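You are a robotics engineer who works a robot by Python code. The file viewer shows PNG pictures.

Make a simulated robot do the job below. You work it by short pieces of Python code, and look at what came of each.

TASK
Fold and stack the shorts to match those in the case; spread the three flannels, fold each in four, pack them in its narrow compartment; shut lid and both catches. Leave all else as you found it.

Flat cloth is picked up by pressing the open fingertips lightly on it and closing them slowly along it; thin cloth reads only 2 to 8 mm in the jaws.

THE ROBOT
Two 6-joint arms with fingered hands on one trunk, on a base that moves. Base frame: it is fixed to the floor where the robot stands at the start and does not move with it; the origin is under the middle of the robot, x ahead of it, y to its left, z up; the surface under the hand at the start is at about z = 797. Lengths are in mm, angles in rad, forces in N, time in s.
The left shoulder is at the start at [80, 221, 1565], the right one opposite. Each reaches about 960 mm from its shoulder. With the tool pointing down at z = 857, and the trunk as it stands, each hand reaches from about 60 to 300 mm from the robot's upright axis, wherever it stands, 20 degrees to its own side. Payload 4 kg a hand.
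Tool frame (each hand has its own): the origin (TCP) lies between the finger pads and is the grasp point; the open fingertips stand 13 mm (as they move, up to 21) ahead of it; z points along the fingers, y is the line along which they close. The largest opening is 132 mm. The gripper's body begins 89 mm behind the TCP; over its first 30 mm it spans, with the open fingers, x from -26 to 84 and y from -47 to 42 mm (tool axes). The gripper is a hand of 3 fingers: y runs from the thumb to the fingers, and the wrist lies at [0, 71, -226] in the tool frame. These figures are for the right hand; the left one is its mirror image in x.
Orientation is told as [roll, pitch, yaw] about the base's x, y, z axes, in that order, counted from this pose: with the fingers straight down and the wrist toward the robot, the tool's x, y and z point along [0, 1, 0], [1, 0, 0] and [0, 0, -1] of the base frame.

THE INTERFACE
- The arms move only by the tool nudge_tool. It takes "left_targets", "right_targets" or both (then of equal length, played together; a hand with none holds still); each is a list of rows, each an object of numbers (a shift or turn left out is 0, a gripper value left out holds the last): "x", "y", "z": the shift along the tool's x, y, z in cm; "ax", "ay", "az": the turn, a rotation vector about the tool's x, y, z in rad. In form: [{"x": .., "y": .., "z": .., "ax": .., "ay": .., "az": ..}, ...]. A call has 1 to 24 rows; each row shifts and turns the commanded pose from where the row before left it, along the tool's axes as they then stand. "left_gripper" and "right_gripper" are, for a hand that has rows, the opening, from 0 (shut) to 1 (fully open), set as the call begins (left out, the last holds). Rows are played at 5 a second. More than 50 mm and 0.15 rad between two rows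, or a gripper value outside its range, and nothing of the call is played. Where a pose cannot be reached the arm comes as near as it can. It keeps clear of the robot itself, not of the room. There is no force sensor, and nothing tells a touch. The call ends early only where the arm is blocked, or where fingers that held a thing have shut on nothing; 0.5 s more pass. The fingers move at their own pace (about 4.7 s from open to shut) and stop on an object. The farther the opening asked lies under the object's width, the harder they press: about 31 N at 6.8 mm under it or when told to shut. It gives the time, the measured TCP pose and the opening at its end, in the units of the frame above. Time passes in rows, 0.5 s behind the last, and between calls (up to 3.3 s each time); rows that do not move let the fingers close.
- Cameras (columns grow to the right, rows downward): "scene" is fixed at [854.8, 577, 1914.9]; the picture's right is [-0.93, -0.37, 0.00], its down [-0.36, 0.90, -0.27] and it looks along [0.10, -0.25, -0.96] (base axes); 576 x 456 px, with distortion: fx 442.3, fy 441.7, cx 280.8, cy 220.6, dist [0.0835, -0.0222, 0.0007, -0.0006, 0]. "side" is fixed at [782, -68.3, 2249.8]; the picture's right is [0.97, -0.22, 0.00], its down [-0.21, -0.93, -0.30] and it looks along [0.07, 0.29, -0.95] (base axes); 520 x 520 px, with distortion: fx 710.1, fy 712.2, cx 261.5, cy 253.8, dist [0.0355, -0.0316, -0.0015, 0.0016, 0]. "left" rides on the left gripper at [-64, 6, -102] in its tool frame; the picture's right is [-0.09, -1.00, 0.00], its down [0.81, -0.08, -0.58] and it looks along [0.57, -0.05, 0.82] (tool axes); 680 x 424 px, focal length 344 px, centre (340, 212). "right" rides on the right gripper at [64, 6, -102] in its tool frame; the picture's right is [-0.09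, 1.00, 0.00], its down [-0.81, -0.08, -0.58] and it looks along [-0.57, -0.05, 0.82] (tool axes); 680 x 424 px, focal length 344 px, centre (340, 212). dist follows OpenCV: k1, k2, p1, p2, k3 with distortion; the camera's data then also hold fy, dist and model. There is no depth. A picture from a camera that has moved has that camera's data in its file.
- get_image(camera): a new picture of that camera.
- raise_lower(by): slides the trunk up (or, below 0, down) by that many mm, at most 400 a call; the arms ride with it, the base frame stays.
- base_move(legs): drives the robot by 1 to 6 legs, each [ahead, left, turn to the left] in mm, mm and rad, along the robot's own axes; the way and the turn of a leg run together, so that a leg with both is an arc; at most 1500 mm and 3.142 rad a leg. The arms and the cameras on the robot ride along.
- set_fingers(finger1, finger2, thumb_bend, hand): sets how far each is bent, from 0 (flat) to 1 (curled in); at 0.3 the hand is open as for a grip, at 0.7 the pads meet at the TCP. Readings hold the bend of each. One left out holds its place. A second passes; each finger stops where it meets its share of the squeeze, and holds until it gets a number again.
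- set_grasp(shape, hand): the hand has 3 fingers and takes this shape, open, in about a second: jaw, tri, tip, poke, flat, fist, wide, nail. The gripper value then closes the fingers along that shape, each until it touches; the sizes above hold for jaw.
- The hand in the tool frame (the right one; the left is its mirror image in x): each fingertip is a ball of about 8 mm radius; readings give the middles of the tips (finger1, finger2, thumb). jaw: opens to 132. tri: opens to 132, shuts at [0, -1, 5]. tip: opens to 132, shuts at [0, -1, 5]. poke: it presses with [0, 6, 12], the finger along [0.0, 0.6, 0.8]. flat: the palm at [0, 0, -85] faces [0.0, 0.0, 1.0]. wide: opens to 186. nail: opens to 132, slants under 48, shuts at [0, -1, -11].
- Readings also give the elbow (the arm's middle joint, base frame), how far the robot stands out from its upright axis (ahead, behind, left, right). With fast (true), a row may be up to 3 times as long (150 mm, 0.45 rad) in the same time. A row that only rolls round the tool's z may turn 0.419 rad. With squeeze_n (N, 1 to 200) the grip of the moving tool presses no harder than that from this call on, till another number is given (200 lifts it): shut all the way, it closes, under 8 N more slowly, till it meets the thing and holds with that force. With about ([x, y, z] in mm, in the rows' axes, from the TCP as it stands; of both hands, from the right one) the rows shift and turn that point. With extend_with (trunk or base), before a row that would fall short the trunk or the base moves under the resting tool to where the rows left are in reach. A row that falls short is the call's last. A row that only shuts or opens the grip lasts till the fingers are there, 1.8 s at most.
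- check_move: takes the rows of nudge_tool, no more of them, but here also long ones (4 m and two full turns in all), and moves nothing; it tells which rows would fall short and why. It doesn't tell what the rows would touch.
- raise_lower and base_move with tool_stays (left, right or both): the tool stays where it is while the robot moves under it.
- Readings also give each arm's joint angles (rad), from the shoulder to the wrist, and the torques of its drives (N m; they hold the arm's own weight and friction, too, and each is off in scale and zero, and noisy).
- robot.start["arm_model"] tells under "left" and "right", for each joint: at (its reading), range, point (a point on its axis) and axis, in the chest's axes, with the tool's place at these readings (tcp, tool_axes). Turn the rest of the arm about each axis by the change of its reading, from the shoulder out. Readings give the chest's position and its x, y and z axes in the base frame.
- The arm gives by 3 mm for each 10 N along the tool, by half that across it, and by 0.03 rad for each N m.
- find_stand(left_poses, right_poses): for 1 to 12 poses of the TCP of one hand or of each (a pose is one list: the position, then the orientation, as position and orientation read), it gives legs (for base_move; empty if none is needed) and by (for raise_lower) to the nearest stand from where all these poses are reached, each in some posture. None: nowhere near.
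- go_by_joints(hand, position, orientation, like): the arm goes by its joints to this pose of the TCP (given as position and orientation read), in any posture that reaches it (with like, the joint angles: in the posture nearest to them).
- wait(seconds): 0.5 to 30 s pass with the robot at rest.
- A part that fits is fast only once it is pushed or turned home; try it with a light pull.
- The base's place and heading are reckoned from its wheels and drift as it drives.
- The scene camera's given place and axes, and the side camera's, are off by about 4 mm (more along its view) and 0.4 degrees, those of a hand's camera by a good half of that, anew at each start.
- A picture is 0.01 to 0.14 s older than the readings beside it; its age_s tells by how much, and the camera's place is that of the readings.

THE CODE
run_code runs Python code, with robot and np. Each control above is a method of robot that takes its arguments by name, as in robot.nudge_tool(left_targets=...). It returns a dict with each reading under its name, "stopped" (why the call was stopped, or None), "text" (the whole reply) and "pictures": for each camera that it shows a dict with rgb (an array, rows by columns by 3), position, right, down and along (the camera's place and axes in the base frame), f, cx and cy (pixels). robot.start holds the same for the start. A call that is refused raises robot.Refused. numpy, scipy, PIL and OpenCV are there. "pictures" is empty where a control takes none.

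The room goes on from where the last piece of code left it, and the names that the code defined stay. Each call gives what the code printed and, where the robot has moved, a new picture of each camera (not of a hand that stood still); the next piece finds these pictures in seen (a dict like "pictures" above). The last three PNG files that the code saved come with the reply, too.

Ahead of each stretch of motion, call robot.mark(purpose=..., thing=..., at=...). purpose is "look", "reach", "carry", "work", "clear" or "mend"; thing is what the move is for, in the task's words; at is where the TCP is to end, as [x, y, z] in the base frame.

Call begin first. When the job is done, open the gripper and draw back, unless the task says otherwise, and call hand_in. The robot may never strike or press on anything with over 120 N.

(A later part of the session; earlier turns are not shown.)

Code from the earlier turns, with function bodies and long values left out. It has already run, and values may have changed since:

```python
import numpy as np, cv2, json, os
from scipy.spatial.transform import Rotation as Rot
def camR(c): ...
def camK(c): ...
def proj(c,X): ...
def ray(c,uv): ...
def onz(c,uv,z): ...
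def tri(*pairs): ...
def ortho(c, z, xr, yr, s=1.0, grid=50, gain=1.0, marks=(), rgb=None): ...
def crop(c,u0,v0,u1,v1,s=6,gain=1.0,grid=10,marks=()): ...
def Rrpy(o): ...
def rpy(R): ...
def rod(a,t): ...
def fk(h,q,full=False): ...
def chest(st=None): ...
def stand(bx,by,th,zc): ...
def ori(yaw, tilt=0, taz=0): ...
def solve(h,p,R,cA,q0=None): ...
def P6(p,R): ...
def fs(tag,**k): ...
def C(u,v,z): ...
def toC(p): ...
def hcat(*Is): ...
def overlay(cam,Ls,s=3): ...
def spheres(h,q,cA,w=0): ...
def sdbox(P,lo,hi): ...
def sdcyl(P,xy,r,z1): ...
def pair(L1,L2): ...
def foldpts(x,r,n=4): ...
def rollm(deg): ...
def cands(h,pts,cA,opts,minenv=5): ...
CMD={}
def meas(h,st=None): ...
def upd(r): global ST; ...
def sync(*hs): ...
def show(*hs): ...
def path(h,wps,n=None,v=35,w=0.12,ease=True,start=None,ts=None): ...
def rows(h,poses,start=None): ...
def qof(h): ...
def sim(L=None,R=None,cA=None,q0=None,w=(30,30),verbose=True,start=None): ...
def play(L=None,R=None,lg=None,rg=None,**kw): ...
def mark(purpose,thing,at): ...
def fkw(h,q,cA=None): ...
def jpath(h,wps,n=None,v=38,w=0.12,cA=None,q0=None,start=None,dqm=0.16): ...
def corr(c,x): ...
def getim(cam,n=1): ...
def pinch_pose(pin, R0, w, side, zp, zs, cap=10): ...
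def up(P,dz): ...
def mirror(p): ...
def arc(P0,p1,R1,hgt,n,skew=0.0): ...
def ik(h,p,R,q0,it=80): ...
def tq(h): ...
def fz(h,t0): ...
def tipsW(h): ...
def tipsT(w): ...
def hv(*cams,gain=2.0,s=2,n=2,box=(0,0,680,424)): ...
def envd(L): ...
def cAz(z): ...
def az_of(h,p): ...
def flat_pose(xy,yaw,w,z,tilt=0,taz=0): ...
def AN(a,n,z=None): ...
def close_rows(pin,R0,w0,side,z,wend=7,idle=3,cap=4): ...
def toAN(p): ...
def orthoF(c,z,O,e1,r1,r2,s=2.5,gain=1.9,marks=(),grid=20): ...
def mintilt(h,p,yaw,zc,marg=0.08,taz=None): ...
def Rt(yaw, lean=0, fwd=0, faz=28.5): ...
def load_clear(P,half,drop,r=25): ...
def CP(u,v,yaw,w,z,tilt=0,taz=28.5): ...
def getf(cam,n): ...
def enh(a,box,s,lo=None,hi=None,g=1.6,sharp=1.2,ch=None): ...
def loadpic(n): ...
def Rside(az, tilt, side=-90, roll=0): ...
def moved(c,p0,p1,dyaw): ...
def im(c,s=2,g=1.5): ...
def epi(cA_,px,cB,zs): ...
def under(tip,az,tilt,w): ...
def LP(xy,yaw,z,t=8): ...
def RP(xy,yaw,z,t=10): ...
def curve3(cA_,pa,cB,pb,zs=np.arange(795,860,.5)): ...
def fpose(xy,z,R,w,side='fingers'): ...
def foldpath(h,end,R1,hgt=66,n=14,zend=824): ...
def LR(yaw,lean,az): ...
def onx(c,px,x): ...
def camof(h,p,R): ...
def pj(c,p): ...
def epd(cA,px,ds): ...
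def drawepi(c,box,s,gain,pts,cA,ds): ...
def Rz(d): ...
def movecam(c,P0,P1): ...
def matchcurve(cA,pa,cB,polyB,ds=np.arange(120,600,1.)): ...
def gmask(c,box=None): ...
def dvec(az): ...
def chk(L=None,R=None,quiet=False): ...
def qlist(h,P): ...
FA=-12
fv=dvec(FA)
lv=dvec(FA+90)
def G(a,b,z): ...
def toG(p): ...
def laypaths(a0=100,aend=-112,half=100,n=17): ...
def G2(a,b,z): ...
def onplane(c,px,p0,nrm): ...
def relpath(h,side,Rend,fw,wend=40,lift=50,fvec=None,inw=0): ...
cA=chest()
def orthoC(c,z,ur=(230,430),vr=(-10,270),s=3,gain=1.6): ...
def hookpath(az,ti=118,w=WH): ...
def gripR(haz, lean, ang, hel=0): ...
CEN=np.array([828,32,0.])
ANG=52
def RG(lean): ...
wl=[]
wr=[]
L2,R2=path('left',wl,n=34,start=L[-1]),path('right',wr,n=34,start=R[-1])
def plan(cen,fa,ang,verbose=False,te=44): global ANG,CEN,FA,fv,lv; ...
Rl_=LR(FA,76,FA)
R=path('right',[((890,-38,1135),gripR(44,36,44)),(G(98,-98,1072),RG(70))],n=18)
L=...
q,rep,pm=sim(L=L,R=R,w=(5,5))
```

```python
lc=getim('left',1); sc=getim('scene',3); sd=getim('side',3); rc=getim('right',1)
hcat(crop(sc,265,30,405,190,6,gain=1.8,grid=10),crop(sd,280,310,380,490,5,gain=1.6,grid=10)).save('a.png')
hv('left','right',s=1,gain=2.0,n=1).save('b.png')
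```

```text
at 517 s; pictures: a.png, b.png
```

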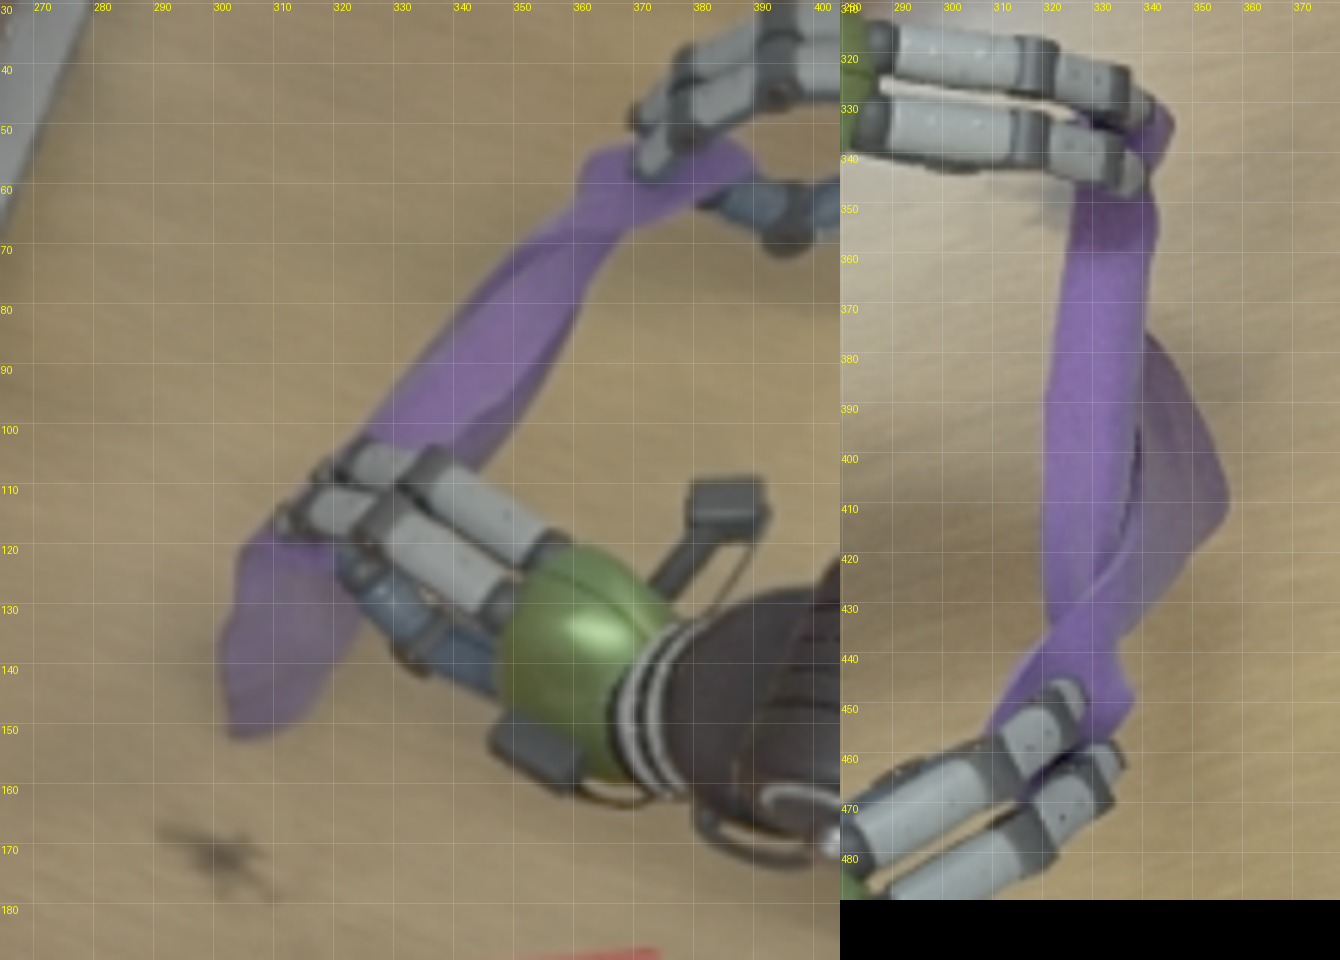

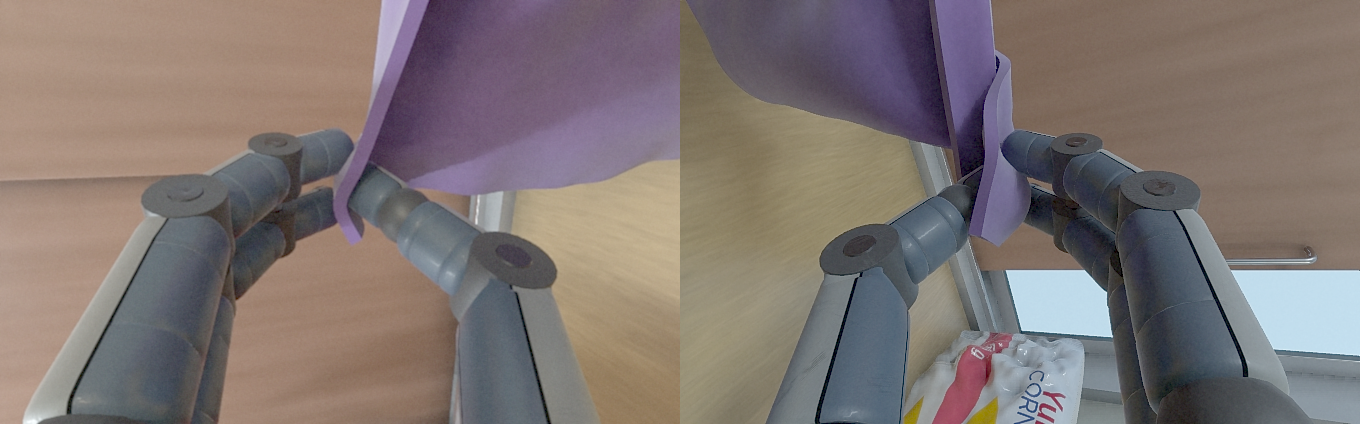

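```python
def gripR2(haz,lean,ang):
    Rm=gripR(haz,lean,ang); return np.c_[-Rm[:,0],-Rm[:,1],Rm[:,2]]
def plan2(cen,fa,ang,ls=(48,48,48,50,52,52,48,44,40,38,38,46),ret=False):
    global CEN,FA,fv,lv,ANG
    CEN=np.array([cen[0],cen[1],0.]); FA=fa; fv=dvec(FA); lv=dvec(FA+90); ANG=ang
    S={'left':(G(100,96,1072),LR(FA,76,FA)),'right':(G(100,-96,1072),gripR2(FA+90,ls[0],ang))}
    qr,e,mm=solve('right',*S['right'],cA,[-0.6,0.78,1.27,0.6,-0.8,2.4])
    q0={'left':solve('left',*S['left'],cA,[0.52,0.31,2.08,0.14,-1.77,-0.17])[0],'right':qr}
    wl=[];wr=[]
    for (a,z,hf,tl),tr in zip([(104,1028,99,76),(78,996,102,75),(20,945,102,72),(-48,878,102,66),(-92,837,102,60),(-114,826,102,57),(-100,852,103,58),(-62,880,104,58),(-5,888,104,56),(45,866,104,50),(80,828,104,42),(112,845,104,46)],ls):
        wl.append((G(a,hf,z),LR(FA,tl,FA))); wr.append((G(a,-hf,z),gripR2(FA+90,tr,ang)))
    L2,R2=path('left',wl,n=36,start=S['left']),path('right',wr,n=36,start=S['right'])
    q2,rep,pm=sim(L=L2,R=R2,w=(5,5),q0=q0,start=S,verbose=False); r=rep['right']
    print(cen,fa,ang,'q0',qr.round(2),round(e,3),(round(r['err'],3),round(float(r['marg']),2),r['env'],'sing',round(float(r['sing']),2),'dq',round(float(r['dq']),2),r.get('first_bad')),pm,q2['right'].round(2))
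for cen,fa in [((826,62),-19),((826,62),-10),((822,62),-2)]:
    for ang in (55,45,35): plan2(cen,fa,ang)
```

```text
(826, 62) -19 55 q0 [-0.72  0.59  1.5  -0.19 -0.47  3.  ] 0.733 (0.911, 0.0, (41, 'table', 18), 'sing', 0.11, 'dq', 2.0, 0) (133, 13) [-0.7   0.58  0.8   0.42  0.23  3.  ]
(826, 62) -19 45 q0 [-0.66  0.57  1.45  0.25 -0.33  3.  ] 0.43 (0.406, 0.0, (27, 'bottle', 35), 'sing', 0.03, 'dq', 1.36, 0) (133, 11) [-0.64  0.62  0.68  2.86 -0.37  0.76]
(826, 62) -19 35 q0 [-0.61  0.57  1.36  0.96 -0.29  2.84] 0.0 (0.229, 0.0, (-6, 'bottle', 35), 'sing', 0.13, 'dq', 0.33, 16) (124, 0) [-0.59  0.79  0.29  2.74 -0.7   0.97]
(826, 62) -10 55 q0 [-0.68  0.65  1.35  0.26 -0.38  3.  ] 0.315 (0.531, 0.0, (35, 'bottle', 35), 'sing', 0.02, 'dq', 1.32, 0) (133, 14) [-0.66  0.75  0.49  2.84 -0.37  0.7 ]
(826, 62) -10 45 q0 [-0.62  0.65  1.28  0.86 -0.35  2.84] 0.0 (0.058, 0.14, (1, 'bottle', 35), 'sing', 0.16, 'dq', 0.42, 33) (124, 0) [-0.6   0.88  0.19  2.69 -0.65  0.91]
(826, 62) -10 35 q0 [-0.57  0.68  1.16  1.42 -0.43  2.41] 0.0 (0.129, 0.13, (-26, 'bottle', 35), 'sing', 0.37, 'dq', 0.45, 32) (124, 0) [-0.55  0.88  0.16  2.58 -0.79  1.1 ]
(822, 62) -2 55 q0 [-0.65  0.71  1.22  0.73 -0.4   2.86] 0.0 (0.075, 0.13, (20, 'bottle', 34), 'sing', 0.18, 'dq', 0.54, 33) (121, 0) [-0.63  0.93  0.16  2.67 -0.57  0.82]
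(822, 62) -2 45 q0 [-0.59  0.74  1.11  1.24 -0.46  2.48] 0.0 (0.123, 0.29, (-9, 'bottle', 35), 'sing', 0.39, 'dq', 0.33, 31) (124, 0) [-0.58  0.77  0.46  2.4  -0.57  1.2 ]
(822, 62) -2 35 q0 [-0.55  0.8   0.94  1.64 -0.58  2.2 ] 0.0 (0.197, 0.43, (-31, 'bottle', 35), 'sing', 0.59, 'dq', 0.22, 30) (124, 0) [-0.54  0.77  0.46  2.33 -0.7   1.37]
at 517 s; pictures: none, as the robot has not moved
```

```python
LAYW=[(104,1028,99,76),(78,996,102,75),(20,945,102,72),(-48,878,102,66),(-92,837,102,60),(-114,826,102,57),(-100,852,103,58),(-62,880,104,58),(-5,888,104,56),(45,866,104,50),(80,828,104,44),(108,845,104,48)]
def plan3(cen,fa,angs,ls,dz,show_=True):
    global CEN,FA,fv,lv
    cB=(cA[0]+[0,0,dz],cA[1]); CEN=np.array([cen[0],cen[1],0.]); FA=fa; fv=dvec(FA); lv=dvec(FA+90)
    ls=np.interp(range(12),[0,5,10,11],ls); angs=np.interp(range(12),[0,5,10,11],angs)
    S={'left':(G(102,97,1045),LR(FA,78,FA)),'right':(G(102,-97,1045),gripR2(FA+90,ls[0],angs[0]))}
    qr,e,mm=solve('right',*S['right'],cB,[-0.6,0.78,1.27,0.6,-0.8,2.4])
    q0={'left':solve('left',*S['left'],cB,[0.52,0.31,2.08,0.14,-1.77,-0.17])[0],'right':qr}
    wl=[];wr=[]
    for (a,z,hf,tl),tr,an in zip(LAYW,ls,angs):
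        wl.append((G(a,hf,z),LR(FA,tl+4,FA))); wr.append((G(a,-hf,z),gripR2(FA+90,tr,an)))
    L2,R2=path('left',wl,n=36,start=S['left']),path('right',wr,n=36,start=S['right'])
    q2,rep,pm=sim(L=L2,R=R2,w=(5,5),cA=cB,q0=q0,start=S,verbose=False); r=rep['right']; l=rep['left']
    ok=max(e,r['err'],l['err'])<1e-3
    out=(ok,round(float(min(r['marg'],l['marg'])),2),min(r['env'][0],l['env'][0]),round(float(r['sing']),2),round(float(r['dq']),2),cen,fa,dz,r['env'][1],l['env'][1],round(float(r['marg']),2))
    return out
res=[]
for dz in (0,-70):
  for cen,fa in [((812,85),-6),((812,85),2),((815,100),-12)]:
    for angs in [(48,48,52,52),(42,42,48,48)]:
      for ls in [(25,40,30,36),(40,48,38,44),(15,30,20,28)]:
        res.append(plan3(cen,fa,angs,ls,dz)+(angs[0],ls))
for r_ in sorted(res,key=lambda r:(-r[0],-r[2]))[:16]: print(r_)
```

```text
(True, 0.03, 23, 0.37, 0.28, (812, 85), 2, -70, 'bottle', 'table', 0.1, 48, (40, 48, 38, 44))
(True, 0.03, 9, 0.44, 0.25, (812, 85), 2, -70, 'bottle', 'table', 0.26, 42, (40, 48, 38, 44))
(False, 0.0, 39, 0.23, 0.42, (812, 85), -6, 0, 'bottle', 'table', 0.0, 48, (15, 30, 20, 28))
(False, 0.0, 38, 0.24, 0.18, (812, 85), -6, -70, 'bottle', 'table', 0.0, 48, (25, 40, 30, 36))
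(False, 0.0, 38, 0.34, 0.11, (812, 85), -6, -70, 'bottle', 'table', 0.0, 48, (15, 30, 20, 28))
(False, 0.0, 35, 0.14, 0.47, (812, 85), -6, 0, 'table', 'table', 0.0, 48, (25, 40, 30, 36))
(False, 0.0, 31, 0.12, 0.53, (812, 85), -6, 0, 'table', 'table', 0.0, 48, (40, 48, 38, 44))
(False, 0.0, 31, 0.13, 0.38, (812, 85), -6, -70, 'table', 'table', 0.0, 48, (40, 48, 38, 44))
(False, 0.13, 27, 0.37, 0.42, (812, 85), 2, 0, 'bottle', 'table', 0.13, 48, (40, 48, 38, 44))
(False, 0.0, 26, 0.06, 1.71, (815, 100), -12, 0, 'table', 'lid', 0.0, 48, (25, 40, 30, 36))
(False, 0.0, 26, 0.03, 1.82, (815, 100), -12, 0, 'table', 'lid', 0.0, 48, (40, 48, 38, 44))
(False, 0.0, 26, 0.1, 0.19, (815, 100), -12, 0, 'bottle', 'lid', 0.0, 48, (15, 30, 20, 28))
(False, 0.0, 26, 0.03, 1.5, (815, 100), -12, 0, 'table', 'lid', 0.0, 42, (40, 48, 38, 44))
(False, 0.0, 26, 0.15, 0.41, (815, 100), -12, 0, 'bottle', 'lid', 0.0, 42, (15, 30, 20, 28))
(False, 0.0, 26, 0.18, 0.1, (815, 100), -12, -70, 'bottle', 'lid', 0.0, 48, (25, 40, 30, 36))
(False, 0.0, 26, 0.05, 1.99, (815, 100), -12, -70, 'table', 'lid', 0.0, 48, (40, 48, 38, 44))
at 517 s; pictures: none, as the robot has not moved
```

```python
hemT=np.array([-np.sin(np.radians(51)),0,np.cos(np.radians(51))])
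def bestR(P,lvv,cB,leans,seed=[-0.6,0.7,1.1,1.0,-0.5,2.5],need=28,top=3):
    out=[]
    for haz in (80,90,100,110):
        for ang in (45,55,65,75):
            for lean in leans:
                Rm=gripR2(haz,lean,ang); q,e,mg=solve('right',P,Rm,cB,seed)
                if e>1e-3 or q[5]<0.8: continue
                d=envd(spheres('right',q,cB,5))
                if mg<0.13 or abs(q[4])<0.3 or d[0]<need or q[2]<0.3: continue
                out.append((round(np.degrees(np.arccos((Rm@hemT)@lvv))),haz,ang,lean,round(float(mg),2),round(float(q[4]),2),round(d[0]),q[3].round(2)))
    return sorted(out)[:top]
for dz in (0,-60):
  cB=(cA[0]+[0,0,dz],cA[1])
  for cen,fa in [((820,85),-19),((815,90),-10),((812,85),0)]:
    CEN=np.array([cen[0],cen[1],0.]); FA=fa; fv=dvec(FA); lv=dvec(FA+90); print('---',dz,cen,fa)
    for nm,P,ln in [('start',G(104,-100,1035),(10,25,40)),('near',G(-114,-102,826),(15,30,45)),('end',G(80,-104,828),(15,30,45)),('brush',G(108,-104,845),(30,45,55))]:
        print(nm,P.round(),bestR(P,lv,cB,ln,top=2))
```

```text
--- 0 (820, 85) -19
start [ 886.  -43. 1035.] [(29, 110, 75, 40, 0.25, -0.68, 68, np.float64(0.65)), (32, 100, 45, 25, 0.16, -0.84, 41, np.float64(1.03))]
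near [679.  26. 826.] [(23, 90, 45, 30, 0.16, -0.35, 33, np.float64(0.96)), (26, 100, 55, 45, 1.07, -0.32, 42, np.float64(1.63))]
end [862. -39. 828.] [(14, 80, 45, 45, 0.34, -0.42, 29, np.float64(2.53)), (16, 90, 55, 45, 0.65, -0.37, 38, np.float64(2.22))]
brush [888. -48. 845.] [(17, 80, 75, 55, 0.47, 0.46, 59, np.float64(0.78)), (19, 80, 75, 45, 0.81, 0.31, 88, np.float64(1.41))]
--- 0 (815, 90) -10
start [ 900.  -27. 1035.] [(18, 100, 55, 40, 0.36, -0.62, 37, np.float64(1.01)), (23, 100, 45, 25, 0.22, -0.79, 47, np.float64(1.06))]
near [685.   9. 826.] [(14, 90, 45, 30, 0.23, -0.38, 33, np.float64(1.02)), (17, 100, 55, 45, 1.06, -0.37, 43, np.float64(1.62))]
end [876. -26. 828.] [(6, 80, 45, 15, 0.21, -0.31, 31, np.float64(1.09)), (6, 80, 45, 45, 0.22, -0.47, 29, np.float64(2.64))]
brush [903. -31. 845.] [(8, 90, 55, 45, 0.41, -0.46, 32, np.float64(2.43)), (9, 90, 55, 30, 0.4, -0.31, 42, np.float64(1.71))]
--- 0 (812, 85) 0
start [ 916.  -15. 1035.] [(6, 90, 45, 40, 0.4, -0.49, 35, np.float64(1.16)), (8, 100, 55, 40, 0.43, -0.58, 49, np.float64(1.07))]
near [698. -17. 826.] [(6, 90, 45, 30, 0.32, -0.44, 33, np.float64(1.11)), (8, 100, 55, 45, 1.06, -0.43, 43, np.float64(1.62))]
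end [892. -19. 828.] [(4, 90, 55, 45, 0.32, -0.49, 44, np.float64(2.54)), (10, 100, 65, 45, 0.43, -0.44, 48, np.float64(2.31))]
brush [920. -19. 845.] [(32, 80, 75, 45, 0.34, 0.42, 88, np.float64(0.91))]
--- -60 (820, 85) -19
start [ 886.  -43. 1035.] [(29, 110, 75, 40, 0.14, -0.79, 69, np.float64(0.57)), (32, 110, 65, 40, 0.26, -0.82, 42, np.float64(0.84))]
near [679.  26. 826.] [(26, 100, 55, 45, 0.55, -0.36, 43, np.float64(1.13)), (30, 110, 65, 45, 0.54, -0.44, 57, np.float64(1.01))]
end [862. -39. 828.] [(13, 80, 45, 30, 0.15, -0.31, 30, np.float64(0.95)), (21, 100, 65, 45, 0.95, -0.35, 43, np.float64(1.39))]
brush [888. -48. 845.] [(17, 80, 75, 55, 0.95, 0.33, 58, np.float64(1.23)), (33, 110, 75, 30, 0.43, -0.58, 32, np.float64(0.76))]
--- -60 (815, 90) -10
start [ 900.  -27. 1035.] [(18, 100, 55, 40, 0.18, -0.7, 38, np.float64(0.87)), (23, 110, 65, 40, 0.29, -0.77, 53, np.float64(0.85))]
near [685.   9. 826.] [(17, 100, 55, 45, 0.59, -0.4, 43, np.float64(1.18)), (21, 110, 75, 45, 0.23, -0.36, 69, np.float64(0.57))]
end [876. -26. 828.] [(9, 90, 55, 30, 0.21, -0.39, 38, np.float64(0.86)), (14, 100, 65, 45, 0.94, -0.33, 52, np.float64(1.49))]
brush [903. -31. 845.] [(7, 90, 55, 55, 0.48, -0.43, 34, np.float64(2.38)), (8, 90, 55, 45, 0.81, -0.3, 39, np.float64(1.81))]
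--- -60 (812, 85) 0
start [ 916.  -15. 1035.] [(6, 90, 45, 40, 0.14, -0.56, 34, np.float64(0.94)), (8, 100, 55, 40, 0.23, -0.65, 49, np.float64(0.9))]
near [698. -17. 826.] [(8, 100, 55, 45, 0.66, -0.46, 43, np.float64(1.25)), (10, 100, 65, 45, 0.28, -0.33, 57, np.float64(0.75))]
end [892. -19. 828.] [(4, 90, 55, 30, 0.33, -0.35, 46, np.float64(0.97)), (9, 100, 55, 30, 0.57, -0.51, 29, np.float64(1.34))]
brush [920. -19. 845.] [(4, 90, 55, 30, 0.51, -0.32, 51, np.float64(1.14)), (4, 90, 55, 45, 0.64, -0.31, 48, np.float64(2.05))]
at 517 s; pictures: none, as the robot has not moved
```

```python
CEN=np.array([816,84,0.]); FA=-10; fv=dvec(FA); lv=dvec(FA+90); Rl_=LR(FA,76,FA); Rs=gripR2(97,42,56)
Rr=CMD['right'][1]; tw=Rot.from_matrix(Rr.T@Rs).as_rotvec(); print('rel',tw.round(2))
def rollpath(R0,R1,sgn,n):
    # slerp the pointing direction, roll the long or short way as asked
    z0,z1=R0[:,2],R1[:,2]; ax=np.cross(z0,z1); an=np.arcsin(np.linalg.norm(ax)); ax/=np.linalg.norm(ax)
    Rp=rod(ax,an)@R0; ph=np.arctan2(R1[:,0]@Rp[:,1],R1[:,0]@Rp[:,0]); ph=ph%(2*np.pi) if sgn>0 else ph%(2*np.pi)-2*np.pi
    sp=np.ones(n); sp[0]=.6; sp[-1]=.5
    return [rod(ax,an*t)@R0@rod(np.array([0,0,1.]),ph*t) for t in np.cumsum(sp)/sp.sum()],ph
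for sg in (1,-1):
    Rs_,ph=rollpath(Rr,Rs,sg,23); print(sg,round(ph,2),'tool x at half way',Rs_[11][:,0].round(2))
Rs_,ph=rollpath(Rr,Rs,-1 if rollpath(Rr,Rs,-1,23)[0][11][2,0]>0 else 1,23)
pR=path('right',[((890,-30,1072),None),(G(100,-96,1068),None)],n=23); R=[(p,Rm) for (p,_),Rm in zip(pR,Rs_)]
L=path('left',[((940,140,1070),LR(-15,76,-15)),(G(100,96,1068),Rl_)],n=23)
q,rep,pm=sim(L=L,R=R,w=(5,5)); print([round(np.linalg.norm(a[0]-b[0])) for a,b in zip(L,R)]); print(chk(L,R))
wl=[];wr=[]
for (a,z,hf,tl),(hz,ln,an) in zip(LAYW,[(97,42,56)]*3+[(98,44,56)]*4+[(96,42,57)]*2+[(93,40,57),(92,38,57),(92,40,57)]):
    wl.append((G(a,hf,z),LR(FA,tl,FA))); wr.append((G(a,-hf,z),gripR2(hz,ln,an)))
L2,R2=path('left',wl,n=36,start=L[-1]),path('right',wr,n=36,start=R[-1])
q2,rep,pm=sim(L=L2,R=R2,w=(5,5),q0=q,start={'left':L[-1],'right':R[-1]})
```

```text
rel [-0.58  0.82 -2.92]
1 3.2 tool x at half way [ 0.6 -0.1  0.8]
-1 -3.08 tool x at half way [-0.54 -0.04 -0.84]
left n 23 {'err': 0.0, 'marg': 0.217, 'env': (44, 'lid', 0), 'dq': 0.01, 'step': 2.225, 'rot': 0.007, 'sing': 1.787} q [ 0.64  0.28  2.11  0.2  -1.79 -0.23]
right n 23 {'err': 0.0, 'marg': 0.184, 'env': (36, 'bottle', 14), 'dq': 0.254, 'step': 2.911, 'rot': 0.148, 'sing': 0.6} q [-0.62  0.74  1.22  0.83 -0.6   2.82]
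arm gap (97, 9)
[195, 194, 193, 191, 190, 189, 188, 188, 187, 187, 186, 186, 186, 186, 187, 187, 188, 189, 189, 190, 191, 192, 192]
True
left n 36 {'err': 0.0, 'marg': 0.157, 'env': (43, 'lid', 30), 'dq': 0.088, 'step': 20.786, 'rot': 0.036, 'sing': 1.548} q [ 0.6   0.32  1.59  0.04 -1.77 -0.28]
right n 36 {'err': 0.0, 'marg': 0.215, 'env': (21, 'bottle', 4), 'dq': 0.24, 'step': 20.786, 'rot': 0.023, 'sing': 0.303} q [-0.64  0.79  0.48  2.15 -0.38  1.37]
arm gap (125, 0)
at 517 s; pictures: scene, side
```

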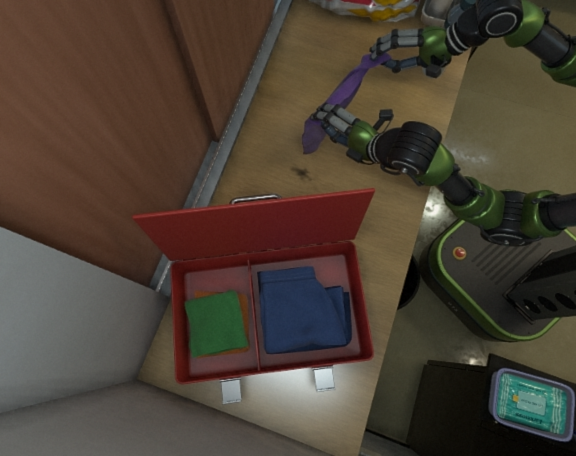

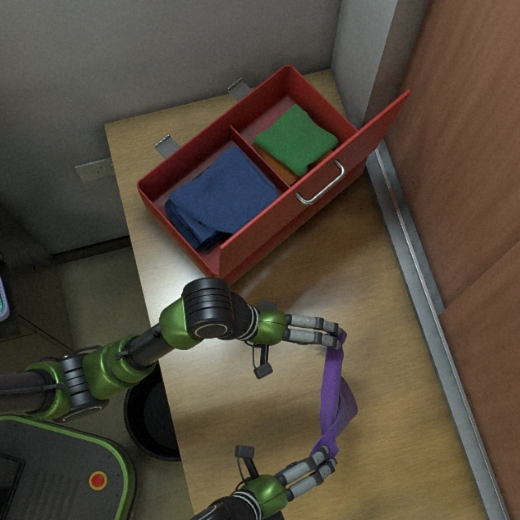

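```python
CEN=np.array([816,92,0.]); Rs=gripR2(99,42,60)
Rs_,ph=rollpath(Rr,Rs,1,24)
pR=path('right',[((890,-22,1074),None),(G(100,-96,1068),None)],n=24); R=[(p,Rm) for (p,_),Rm in zip(pR,Rs_)]
L=path('left',[((940,145,1070),LR(-15,76,-15)),(G(100,96,1068),Rl_)],n=24)
q,rep,pm=sim(L=L,R=R,w=(5,5)); print([round(np.linalg.norm(a[0]-b[0])) for a,b in zip(L,R)])
if chk(L,R) and rep['right']['env'][0]>30 and rep['right']['rot']<.15 and rep['left']['env'][0]>25:
    mark('mend','purple flannel twist',R[-1][0]); play(L=L,R=R); show()
```

```text
left n 24 {'err': 0.0, 'marg': 0.216, 'env': (44, 'lid', 0), 'dq': 0.009, 'step': 2.277, 'rot': 0.008, 'sing': 1.788} q [ 0.66  0.28  2.11  0.21 -1.79 -0.24]
right n 24 {'err': 0.0, 'marg': 0.148, 'env': (49, 'bottle', 14), 'dq': 0.241, 'step': 3.475, 'rot': 0.14, 'sing': 0.601} q [-0.65  0.75  1.23  0.74 -0.6   2.85]
arm gap (93, 10)
[195, 194, 192, 190, 189, 188, 187, 186, 185, 185, 184, 184, 184, 184, 184, 185, 186, 186, 187, 188, 189, 191, 191, 192]
left [ 930.9  169.5 1066.2] err [-0.3  0.3 -1.8] [-0.005  0.006 -0.003] w 0.0 tips [[-11.5, 3.7, 4.9], [12.2, 4.6, 5.4], [0.5, -8.8, 3.7]] q [0.668, 0.278, 0.0, 2.112, 0.215, -1.789, -0.244] tq [-0.35, 13.86, -0.96, 8.0, 0.42, 0.91, -0.04]
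right [ 897.9  -19.8 1067.7] err [ 0.1  0.1 -0.3] [-0.004 -0.001 -0.002] w 0.0 tips [[11.4, 3.8, 3.7], [-11.7, 3.6, 5.4], [-0.4, -7.3, 3.6]] q [-0.648, 0.74, 0.0, 1.237, 0.731, -0.602, 2.855] tq [0.23, 22.04, 1.0, 3.5, 0.14, 0.94, 0.22]
t 522.2 stopped None chest [165.1, -24.2, 1318.6] base [159.4, -23.3, -0.486]
at 522 s; pictures: scene, right, left, side
```

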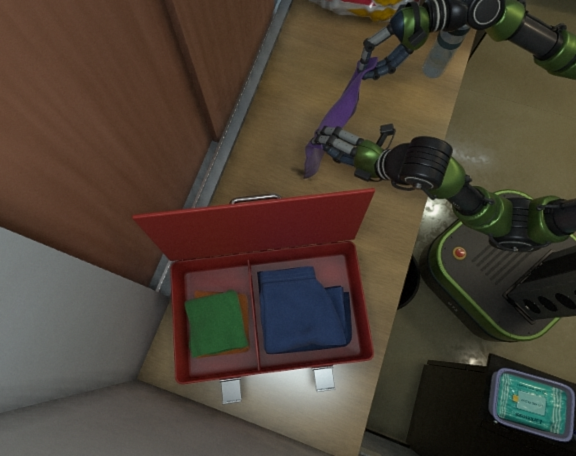

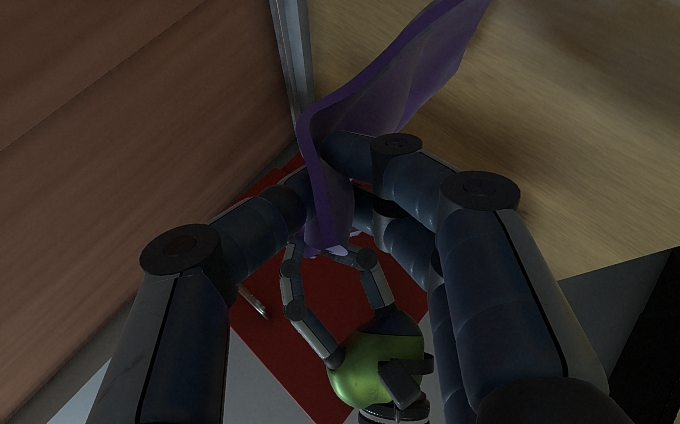

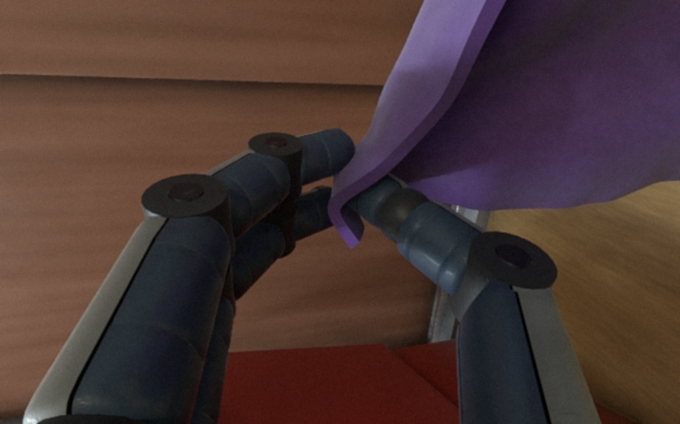

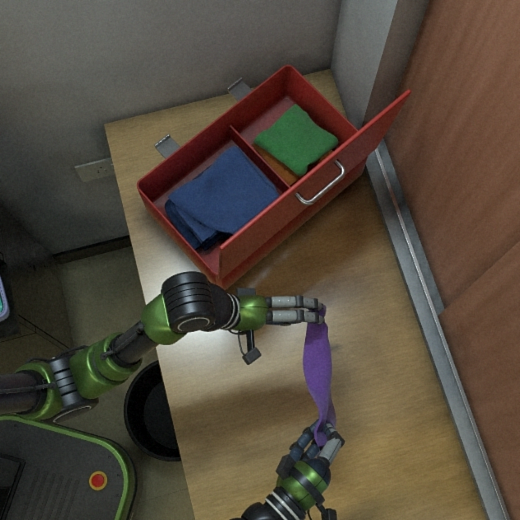

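```python
lc=getim('left',1); sc=getim('scene',3); sd=getim('side',3); rc=getim('right',1)
hcat(crop(sc,265,50,405,210,6,gain=1.8,grid=10),crop(sd,270,280,370,460,5,gain=1.6,grid=10)).save('a.png')
hv('left','right',s=1,gain=2.0,n=1).save('b.png')
```

```text
at 526 s; pictures: a.png, b.png
```

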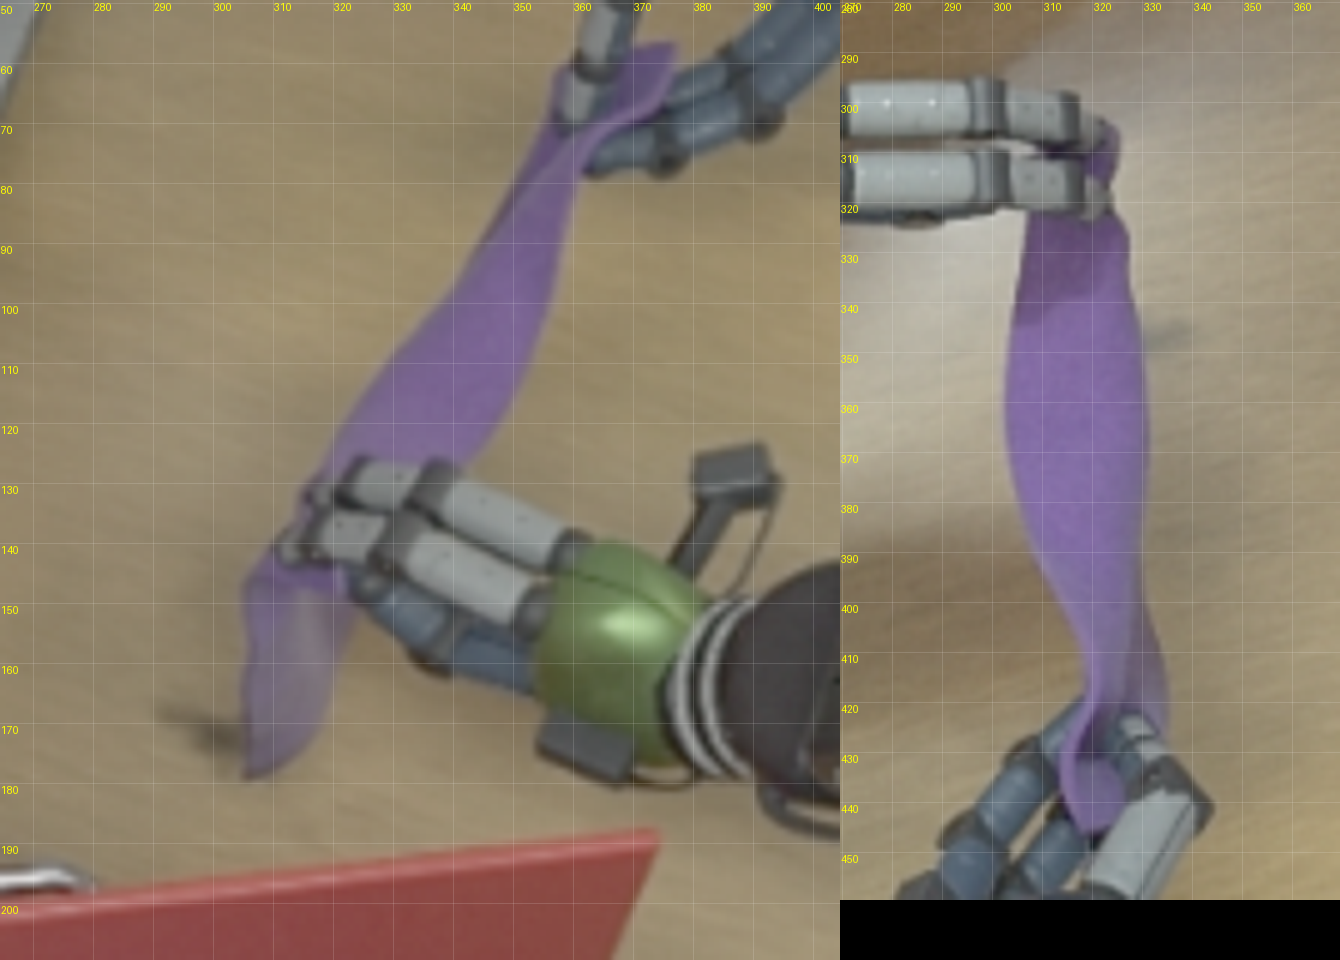

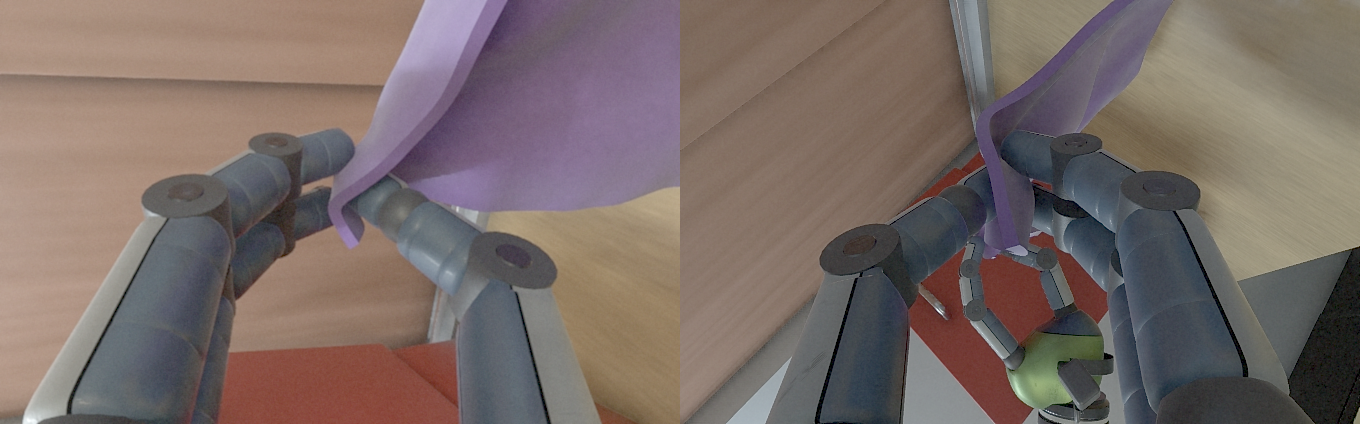

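```python
for z in (825,835): print(z,toG(onz(sc,(305,179),z)))
wl=[];wr=[]
for (a,z,hf,tl),(hz,ln,an),ex in zip([(106,1026,99,76),(80,994,102,75),(22,944,102,72),(-46,878,102,66),(-90,838,102,60),(-113,824,102,57)],[(99,42,60),(99,43,60),(98,44,59),(98,45,58),(97,46,57),(97,46,56)],[4,4,3,2,1,0]):
    wl.append((G(a,hf,z),LR(FA,tl,FA))); wr.append((G(a+ex,-hf,z+(1 if z<840 else 0)),gripR2(hz,ln,an)))
L,R=path('left',wl,n=17),path('right',wr,n=17)
q,rep,pm=sim(L=L,R=R,w=(5,5))
S=spheres('right',q['right'],chest(),5); k=np.argsort(S[:,2]-S[:,3])[:5]; print((S[k,:3]).round().tolist(),(S[k,2]-S[k,3]).round())
if chk(L,R) and rep['right']['env'][0]>25 and rep['left']['env'][0]>25:
    mark('work','spread purple flannel',L[-1][0]); play(L=L,R=R); show()
    sc=getim('scene',3); sd=getim('side',3)
    hcat(ortho(sc,801,(620,1040),(-130,310),2,50,1.5),ortho(sd,801,(620,1040),(-130,310),2,50,1.5)).save('a.png')
```

```text
825 [119.  104.8 825. ]
835 [117.4 108.3 835. ]
left n 17 {'err': 0.0, 'marg': 0.249, 'env': (46, 'lid', 1), 'dq': 0.053, 'step': 23.193, 'rot': 0.04, 'sing': 1.556} q [ 0.9  -0.31  2.17  0.16 -1.6  -0.57]
right n 17 {'err': 0.0, 'marg': 0.194, 'env': (35, 'bottle', 3), 'dq': 0.138, 'step': 23.39, 'rot': 0.01, 'sing': 0.266} q [-0.79  0.08  1.48  1.7  -0.27  1.85]
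arm gap (127, 0)
[[688.0, 4.0, 810.0], [677.0, -4.0, 812.0], [665.0, -13.0, 814.0], [642.0, -30.0, 818.0], [654.0, -21.0, 816.0]] [801. 803. 805. 806. 807.]
left [721.1 211.4 823.2] err [-1.3 -0.7 -0.8] [0.001 0.005 0.001] w 0.0 tips [[-12.5, 3.0, 5.4], [12.2, 4.6, 5.4], [0.5, -8.8, 3.7]] q [0.901, -0.316, 0.0, 2.162, 0.161, -1.599, -0.562] tq [0.21, 3.91, -0.77, 9.16, 0.29, 0.5, -0.05]
right [687.8   9.  824.1] err [ 0.8 -2.2 -0.9] [-0.011 -0.001 -0.003] w 0.0 tips [[11.4, 3.8, 3.7], [-11.7, 3.6, 5.4], [-0.4, -7.3, 3.6]] q [-0.784, 0.079, 0.0, 1.477, 1.693, -0.269, 1.838] tq [-0.39, 10.92, 0.29, 4.36, 0.09, -0.24, 0.21]
t 533.7 stopped None chest [162.8, -24.4, 1318.6] base [159.4, -23.3, -0.486]
at 535 s; pictures: scene, right, left, side, a.png
```

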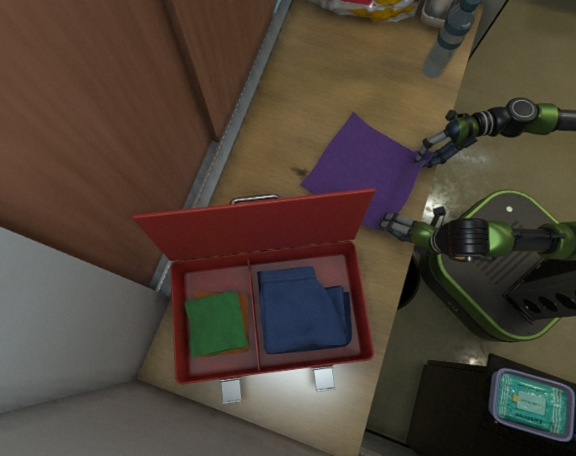

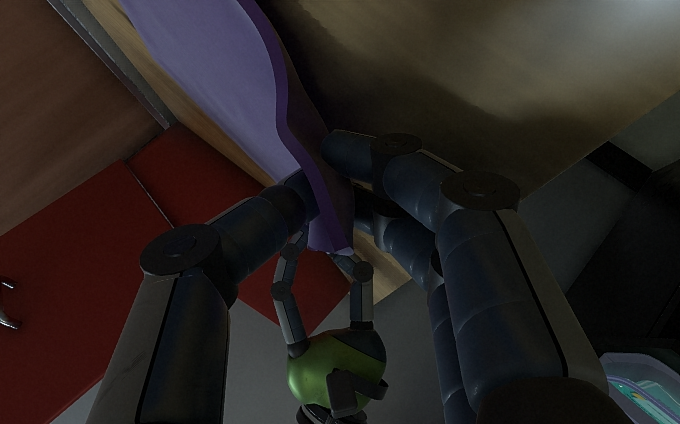

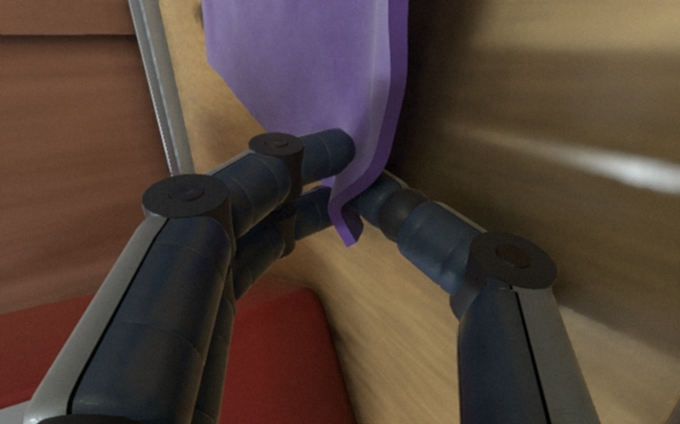

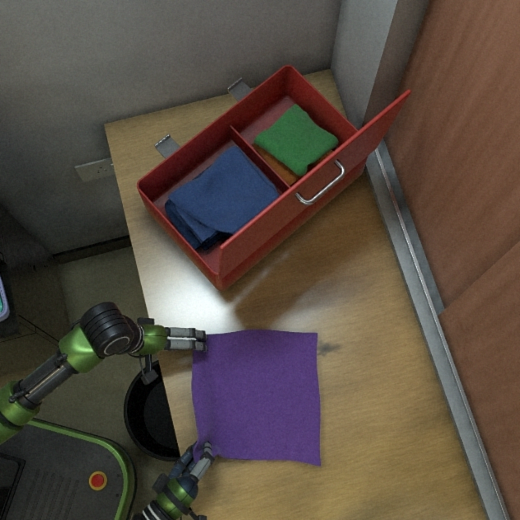

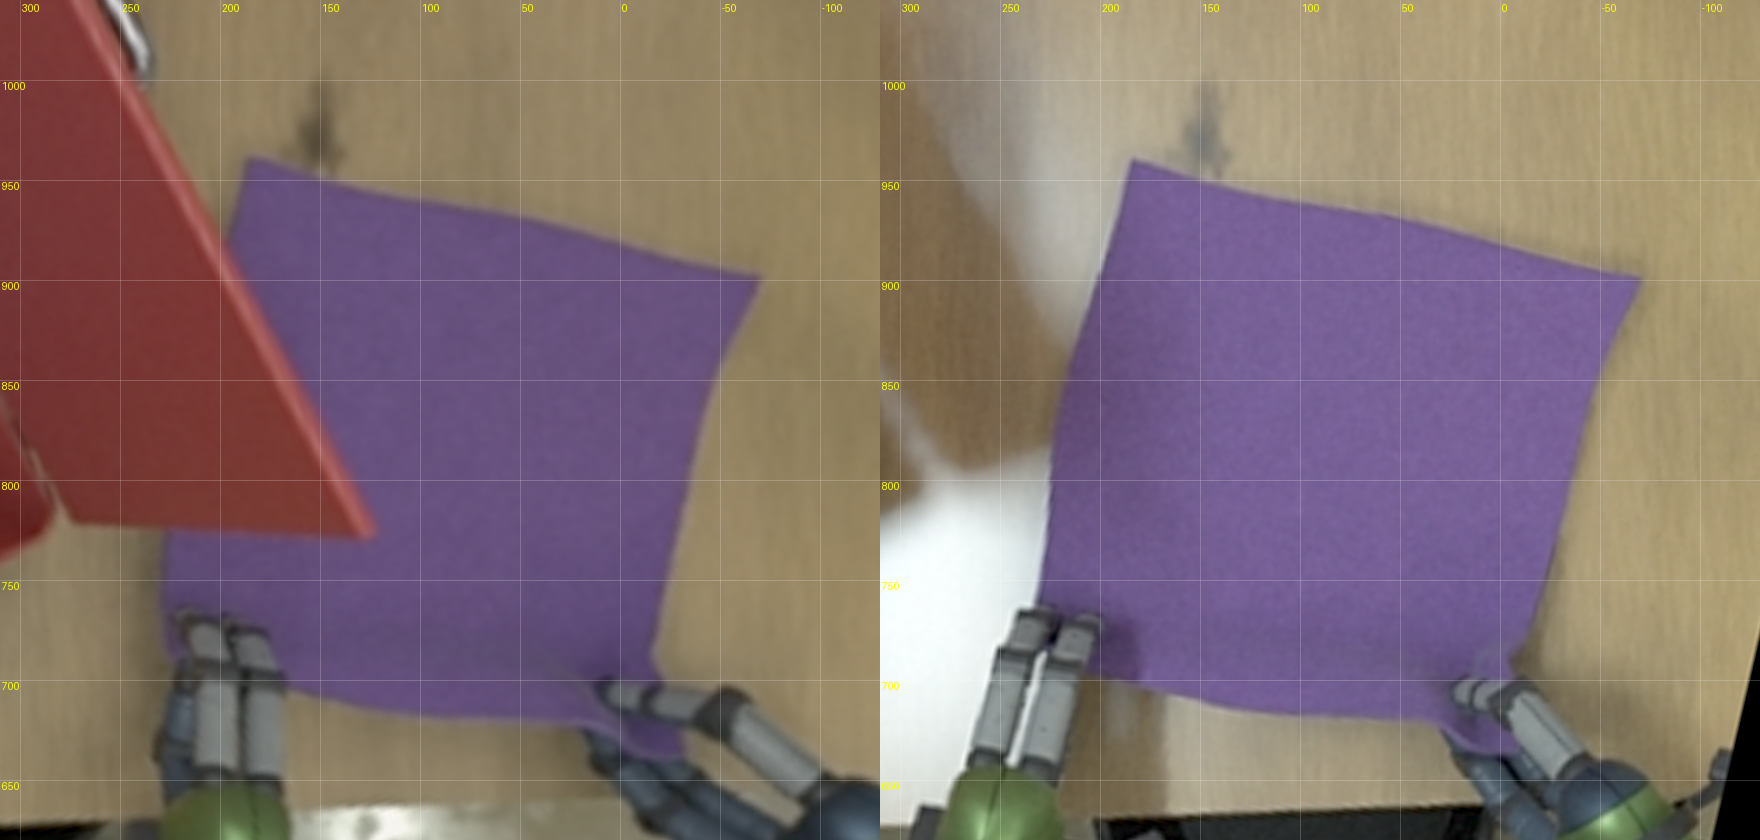

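```python
FL=np.array([961,186.]); FR=np.array([901,-71.]); fm=(FL+FR)/2; l2=np.r_[(FL-FR)/np.linalg.norm(FL-FR),0]; f2=np.array([l2[1],-l2[0],0]); FA2=np.degrees(np.arctan2(f2[1],f2[0]))
for h in ('left','right'): d=CMD[h][0]-np.r_[fm,0]; print(h,round(d@f2),round(d@l2))
def foldplan(rs):
    wl=[];wr=[]
    for (a,z,bl,br,tl),(hz,ln,an) in zip([(-222,853,104,-101,58),(-185,880,105,-101,58),(-130,888,106,-101,56),(-82,866,107,-101,50),(-56,841,107,-101,45),(-47,827,107,-101,42)],rs):
        wl.append((G2(a,bl,z),LR(FA2,tl,FA2))); wr.append((G2(a-3*(a>-100),br,z+1),gripR2(hz,ln,an)))
    return path('left',wl,n=15),path('right',wr,n=15)
for rs in ([(98,42,57),(99,38,58),(98,36,58),(96,33,58),(94,31,58),(93,30,58)],[(98,42,57),(100,38,60),(100,34,62),(100,30,62),(100,28,62),(100,27,62)]):
    L,R=foldplan(rs); q,rep,pm=sim(L=L,R=R,w=(5,5)); print([round(np.linalg.norm(a[0]-b[0])) for a,b in zip(L,R)][::3],chk(L,R))
    Rr2=relp=None
```

```text
left -238 103
right -227 -101
left n 15 {'err': 0.0, 'marg': 0.147, 'env': (35, 'lid', 11), 'dq': 0.087, 'step': 18.952, 'rot': 0.044, 'sing': 1.622} q [ 0.62  0.3   1.59  0.01 -1.86 -0.35]
right n 15 {'err': 0.0, 'marg': 0.233, 'env': (43, 'bottle', 12), 'dq': 0.324, 'step': 18.849, 'rot': 0.035, 'sing': 0.268} q [-0.66  0.64  0.8   1.19 -0.33  2.39]
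arm gap (135, 0)
[204, 206, 207, 208, 208] True
left n 15 {'err': 0.0, 'marg': 0.147, 'env': (35, 'lid', 11), 'dq': 0.087, 'step': 18.952, 'rot': 0.044, 'sing': 1.622} q [ 0.62  0.3   1.59  0.01 -1.86 -0.35]
right n 15 {'err': 0.0, 'marg': 0.145, 'env': (35, 'bottle', 14), 'dq': 0.324, 'step': 18.849, 'rot': 0.036, 'sing': 0.268} q [-0.65  0.71  0.73  1.1  -0.43  2.41]
arm gap (135, 0)
[204, 206, 207, 208, 208] True
at 539 s; pictures: scene, side
```

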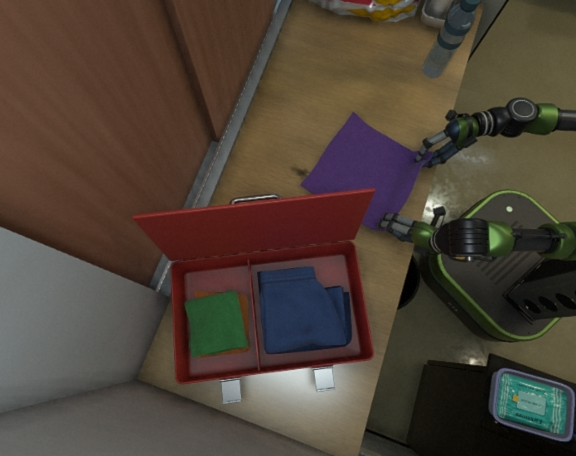

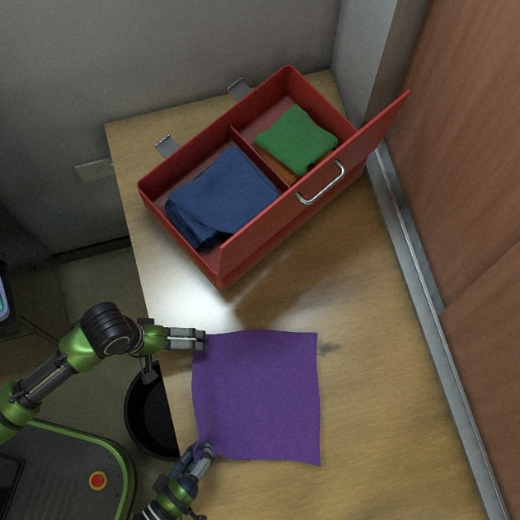

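```python
wl=[];wr=[]
for (a,z,bl,br,tl),(hz,ln,an),ex in zip([(-222,853,104,-101,58),(-185,880,105,-101,58),(-130,888,106,-101,56),(-82,866,107,-101,50),(-56,841,107,-101,45),(-47,827,107,-101,42)],[(98,43,57),(99,39,58),(98,36,58),(96,33,58),(94,31,58),(93,30,58)],[9,5,0,-4,-7,-8]):
    wl.append((G2(a,bl,z),LR(FA2,tl,FA2))); wr.append((G2(a+ex,br,z),gripR2(hz,ln,an)))
L,R=path('left',wl,n=15),path('right',wr,n=15); q,rep,pm=sim(L=L,R=R,w=(5,5))
if chk(L,R) and rep['right']['env'][0]>25:
    mark('work','fold purple flannel in half',L[-1][0]); play(L=L,R=R); show()
    sc=getim('scene',3); sd=getim('side',3)
    hcat(ortho(sc,805,(740,1020),(-130,270),2,50,1.5),ortho(sd,805,(740,1020),(-130,270),2,50,1.5)).save('a.png')
    hv('left','right',s=1,gain=2).save('b.png')
```

```text
left n 15 {'err': 0.0, 'marg': 0.147, 'env': (35, 'lid', 11), 'dq': 0.087, 'step': 18.952, 'rot': 0.044, 'sing': 1.622} q [ 0.62  0.3   1.59  0.01 -1.86 -0.35]
right n 15 {'err': 0.0, 'marg': 0.258, 'env': (44, 'bottle', 13), 'dq': 0.247, 'step': 17.774, 'rot': 0.029, 'sing': 0.269} q [-0.66  0.62  0.83  1.15 -0.33  2.43]
arm gap (137, 0)
left [908.3 172.6 825.7] err [-1.3  0.2 -1.3] [-0.001  0.004  0.002] w 0.0 tips [[-12.5, 3.0, 5.4], [12.2, 4.6, 5.4], [0.5, -8.8, 3.7]] q [0.616, 0.288, 0.0, 1.607, 0.014, -1.864, -0.353] tq [0.3, 14.66, -0.76, 8.77, 0.02, 0.45, 0.11]
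right [855.3 -29.4 826.8] err [ 0.8 -1.  -0.2] [-0.009 -0.004 -0.   ] w 0.0 tips [[11.4, 3.8, 3.7], [-11.7, 3.6, 5.4], [-0.4, -7.3, 3.6]] q [-0.661, 0.609, 0.0, 0.857, 1.126, -0.33, 2.445] tq [0.62, 18.76, 0.69, 3.63, -0.11, 0.34, 0.17]
t 546.8 stopped None chest [165.0, -24.3, 1318.6] base [159.3, -23.3, -0.486]
at 549 s; pictures: scene, right, left, side, a.png, b.png
```

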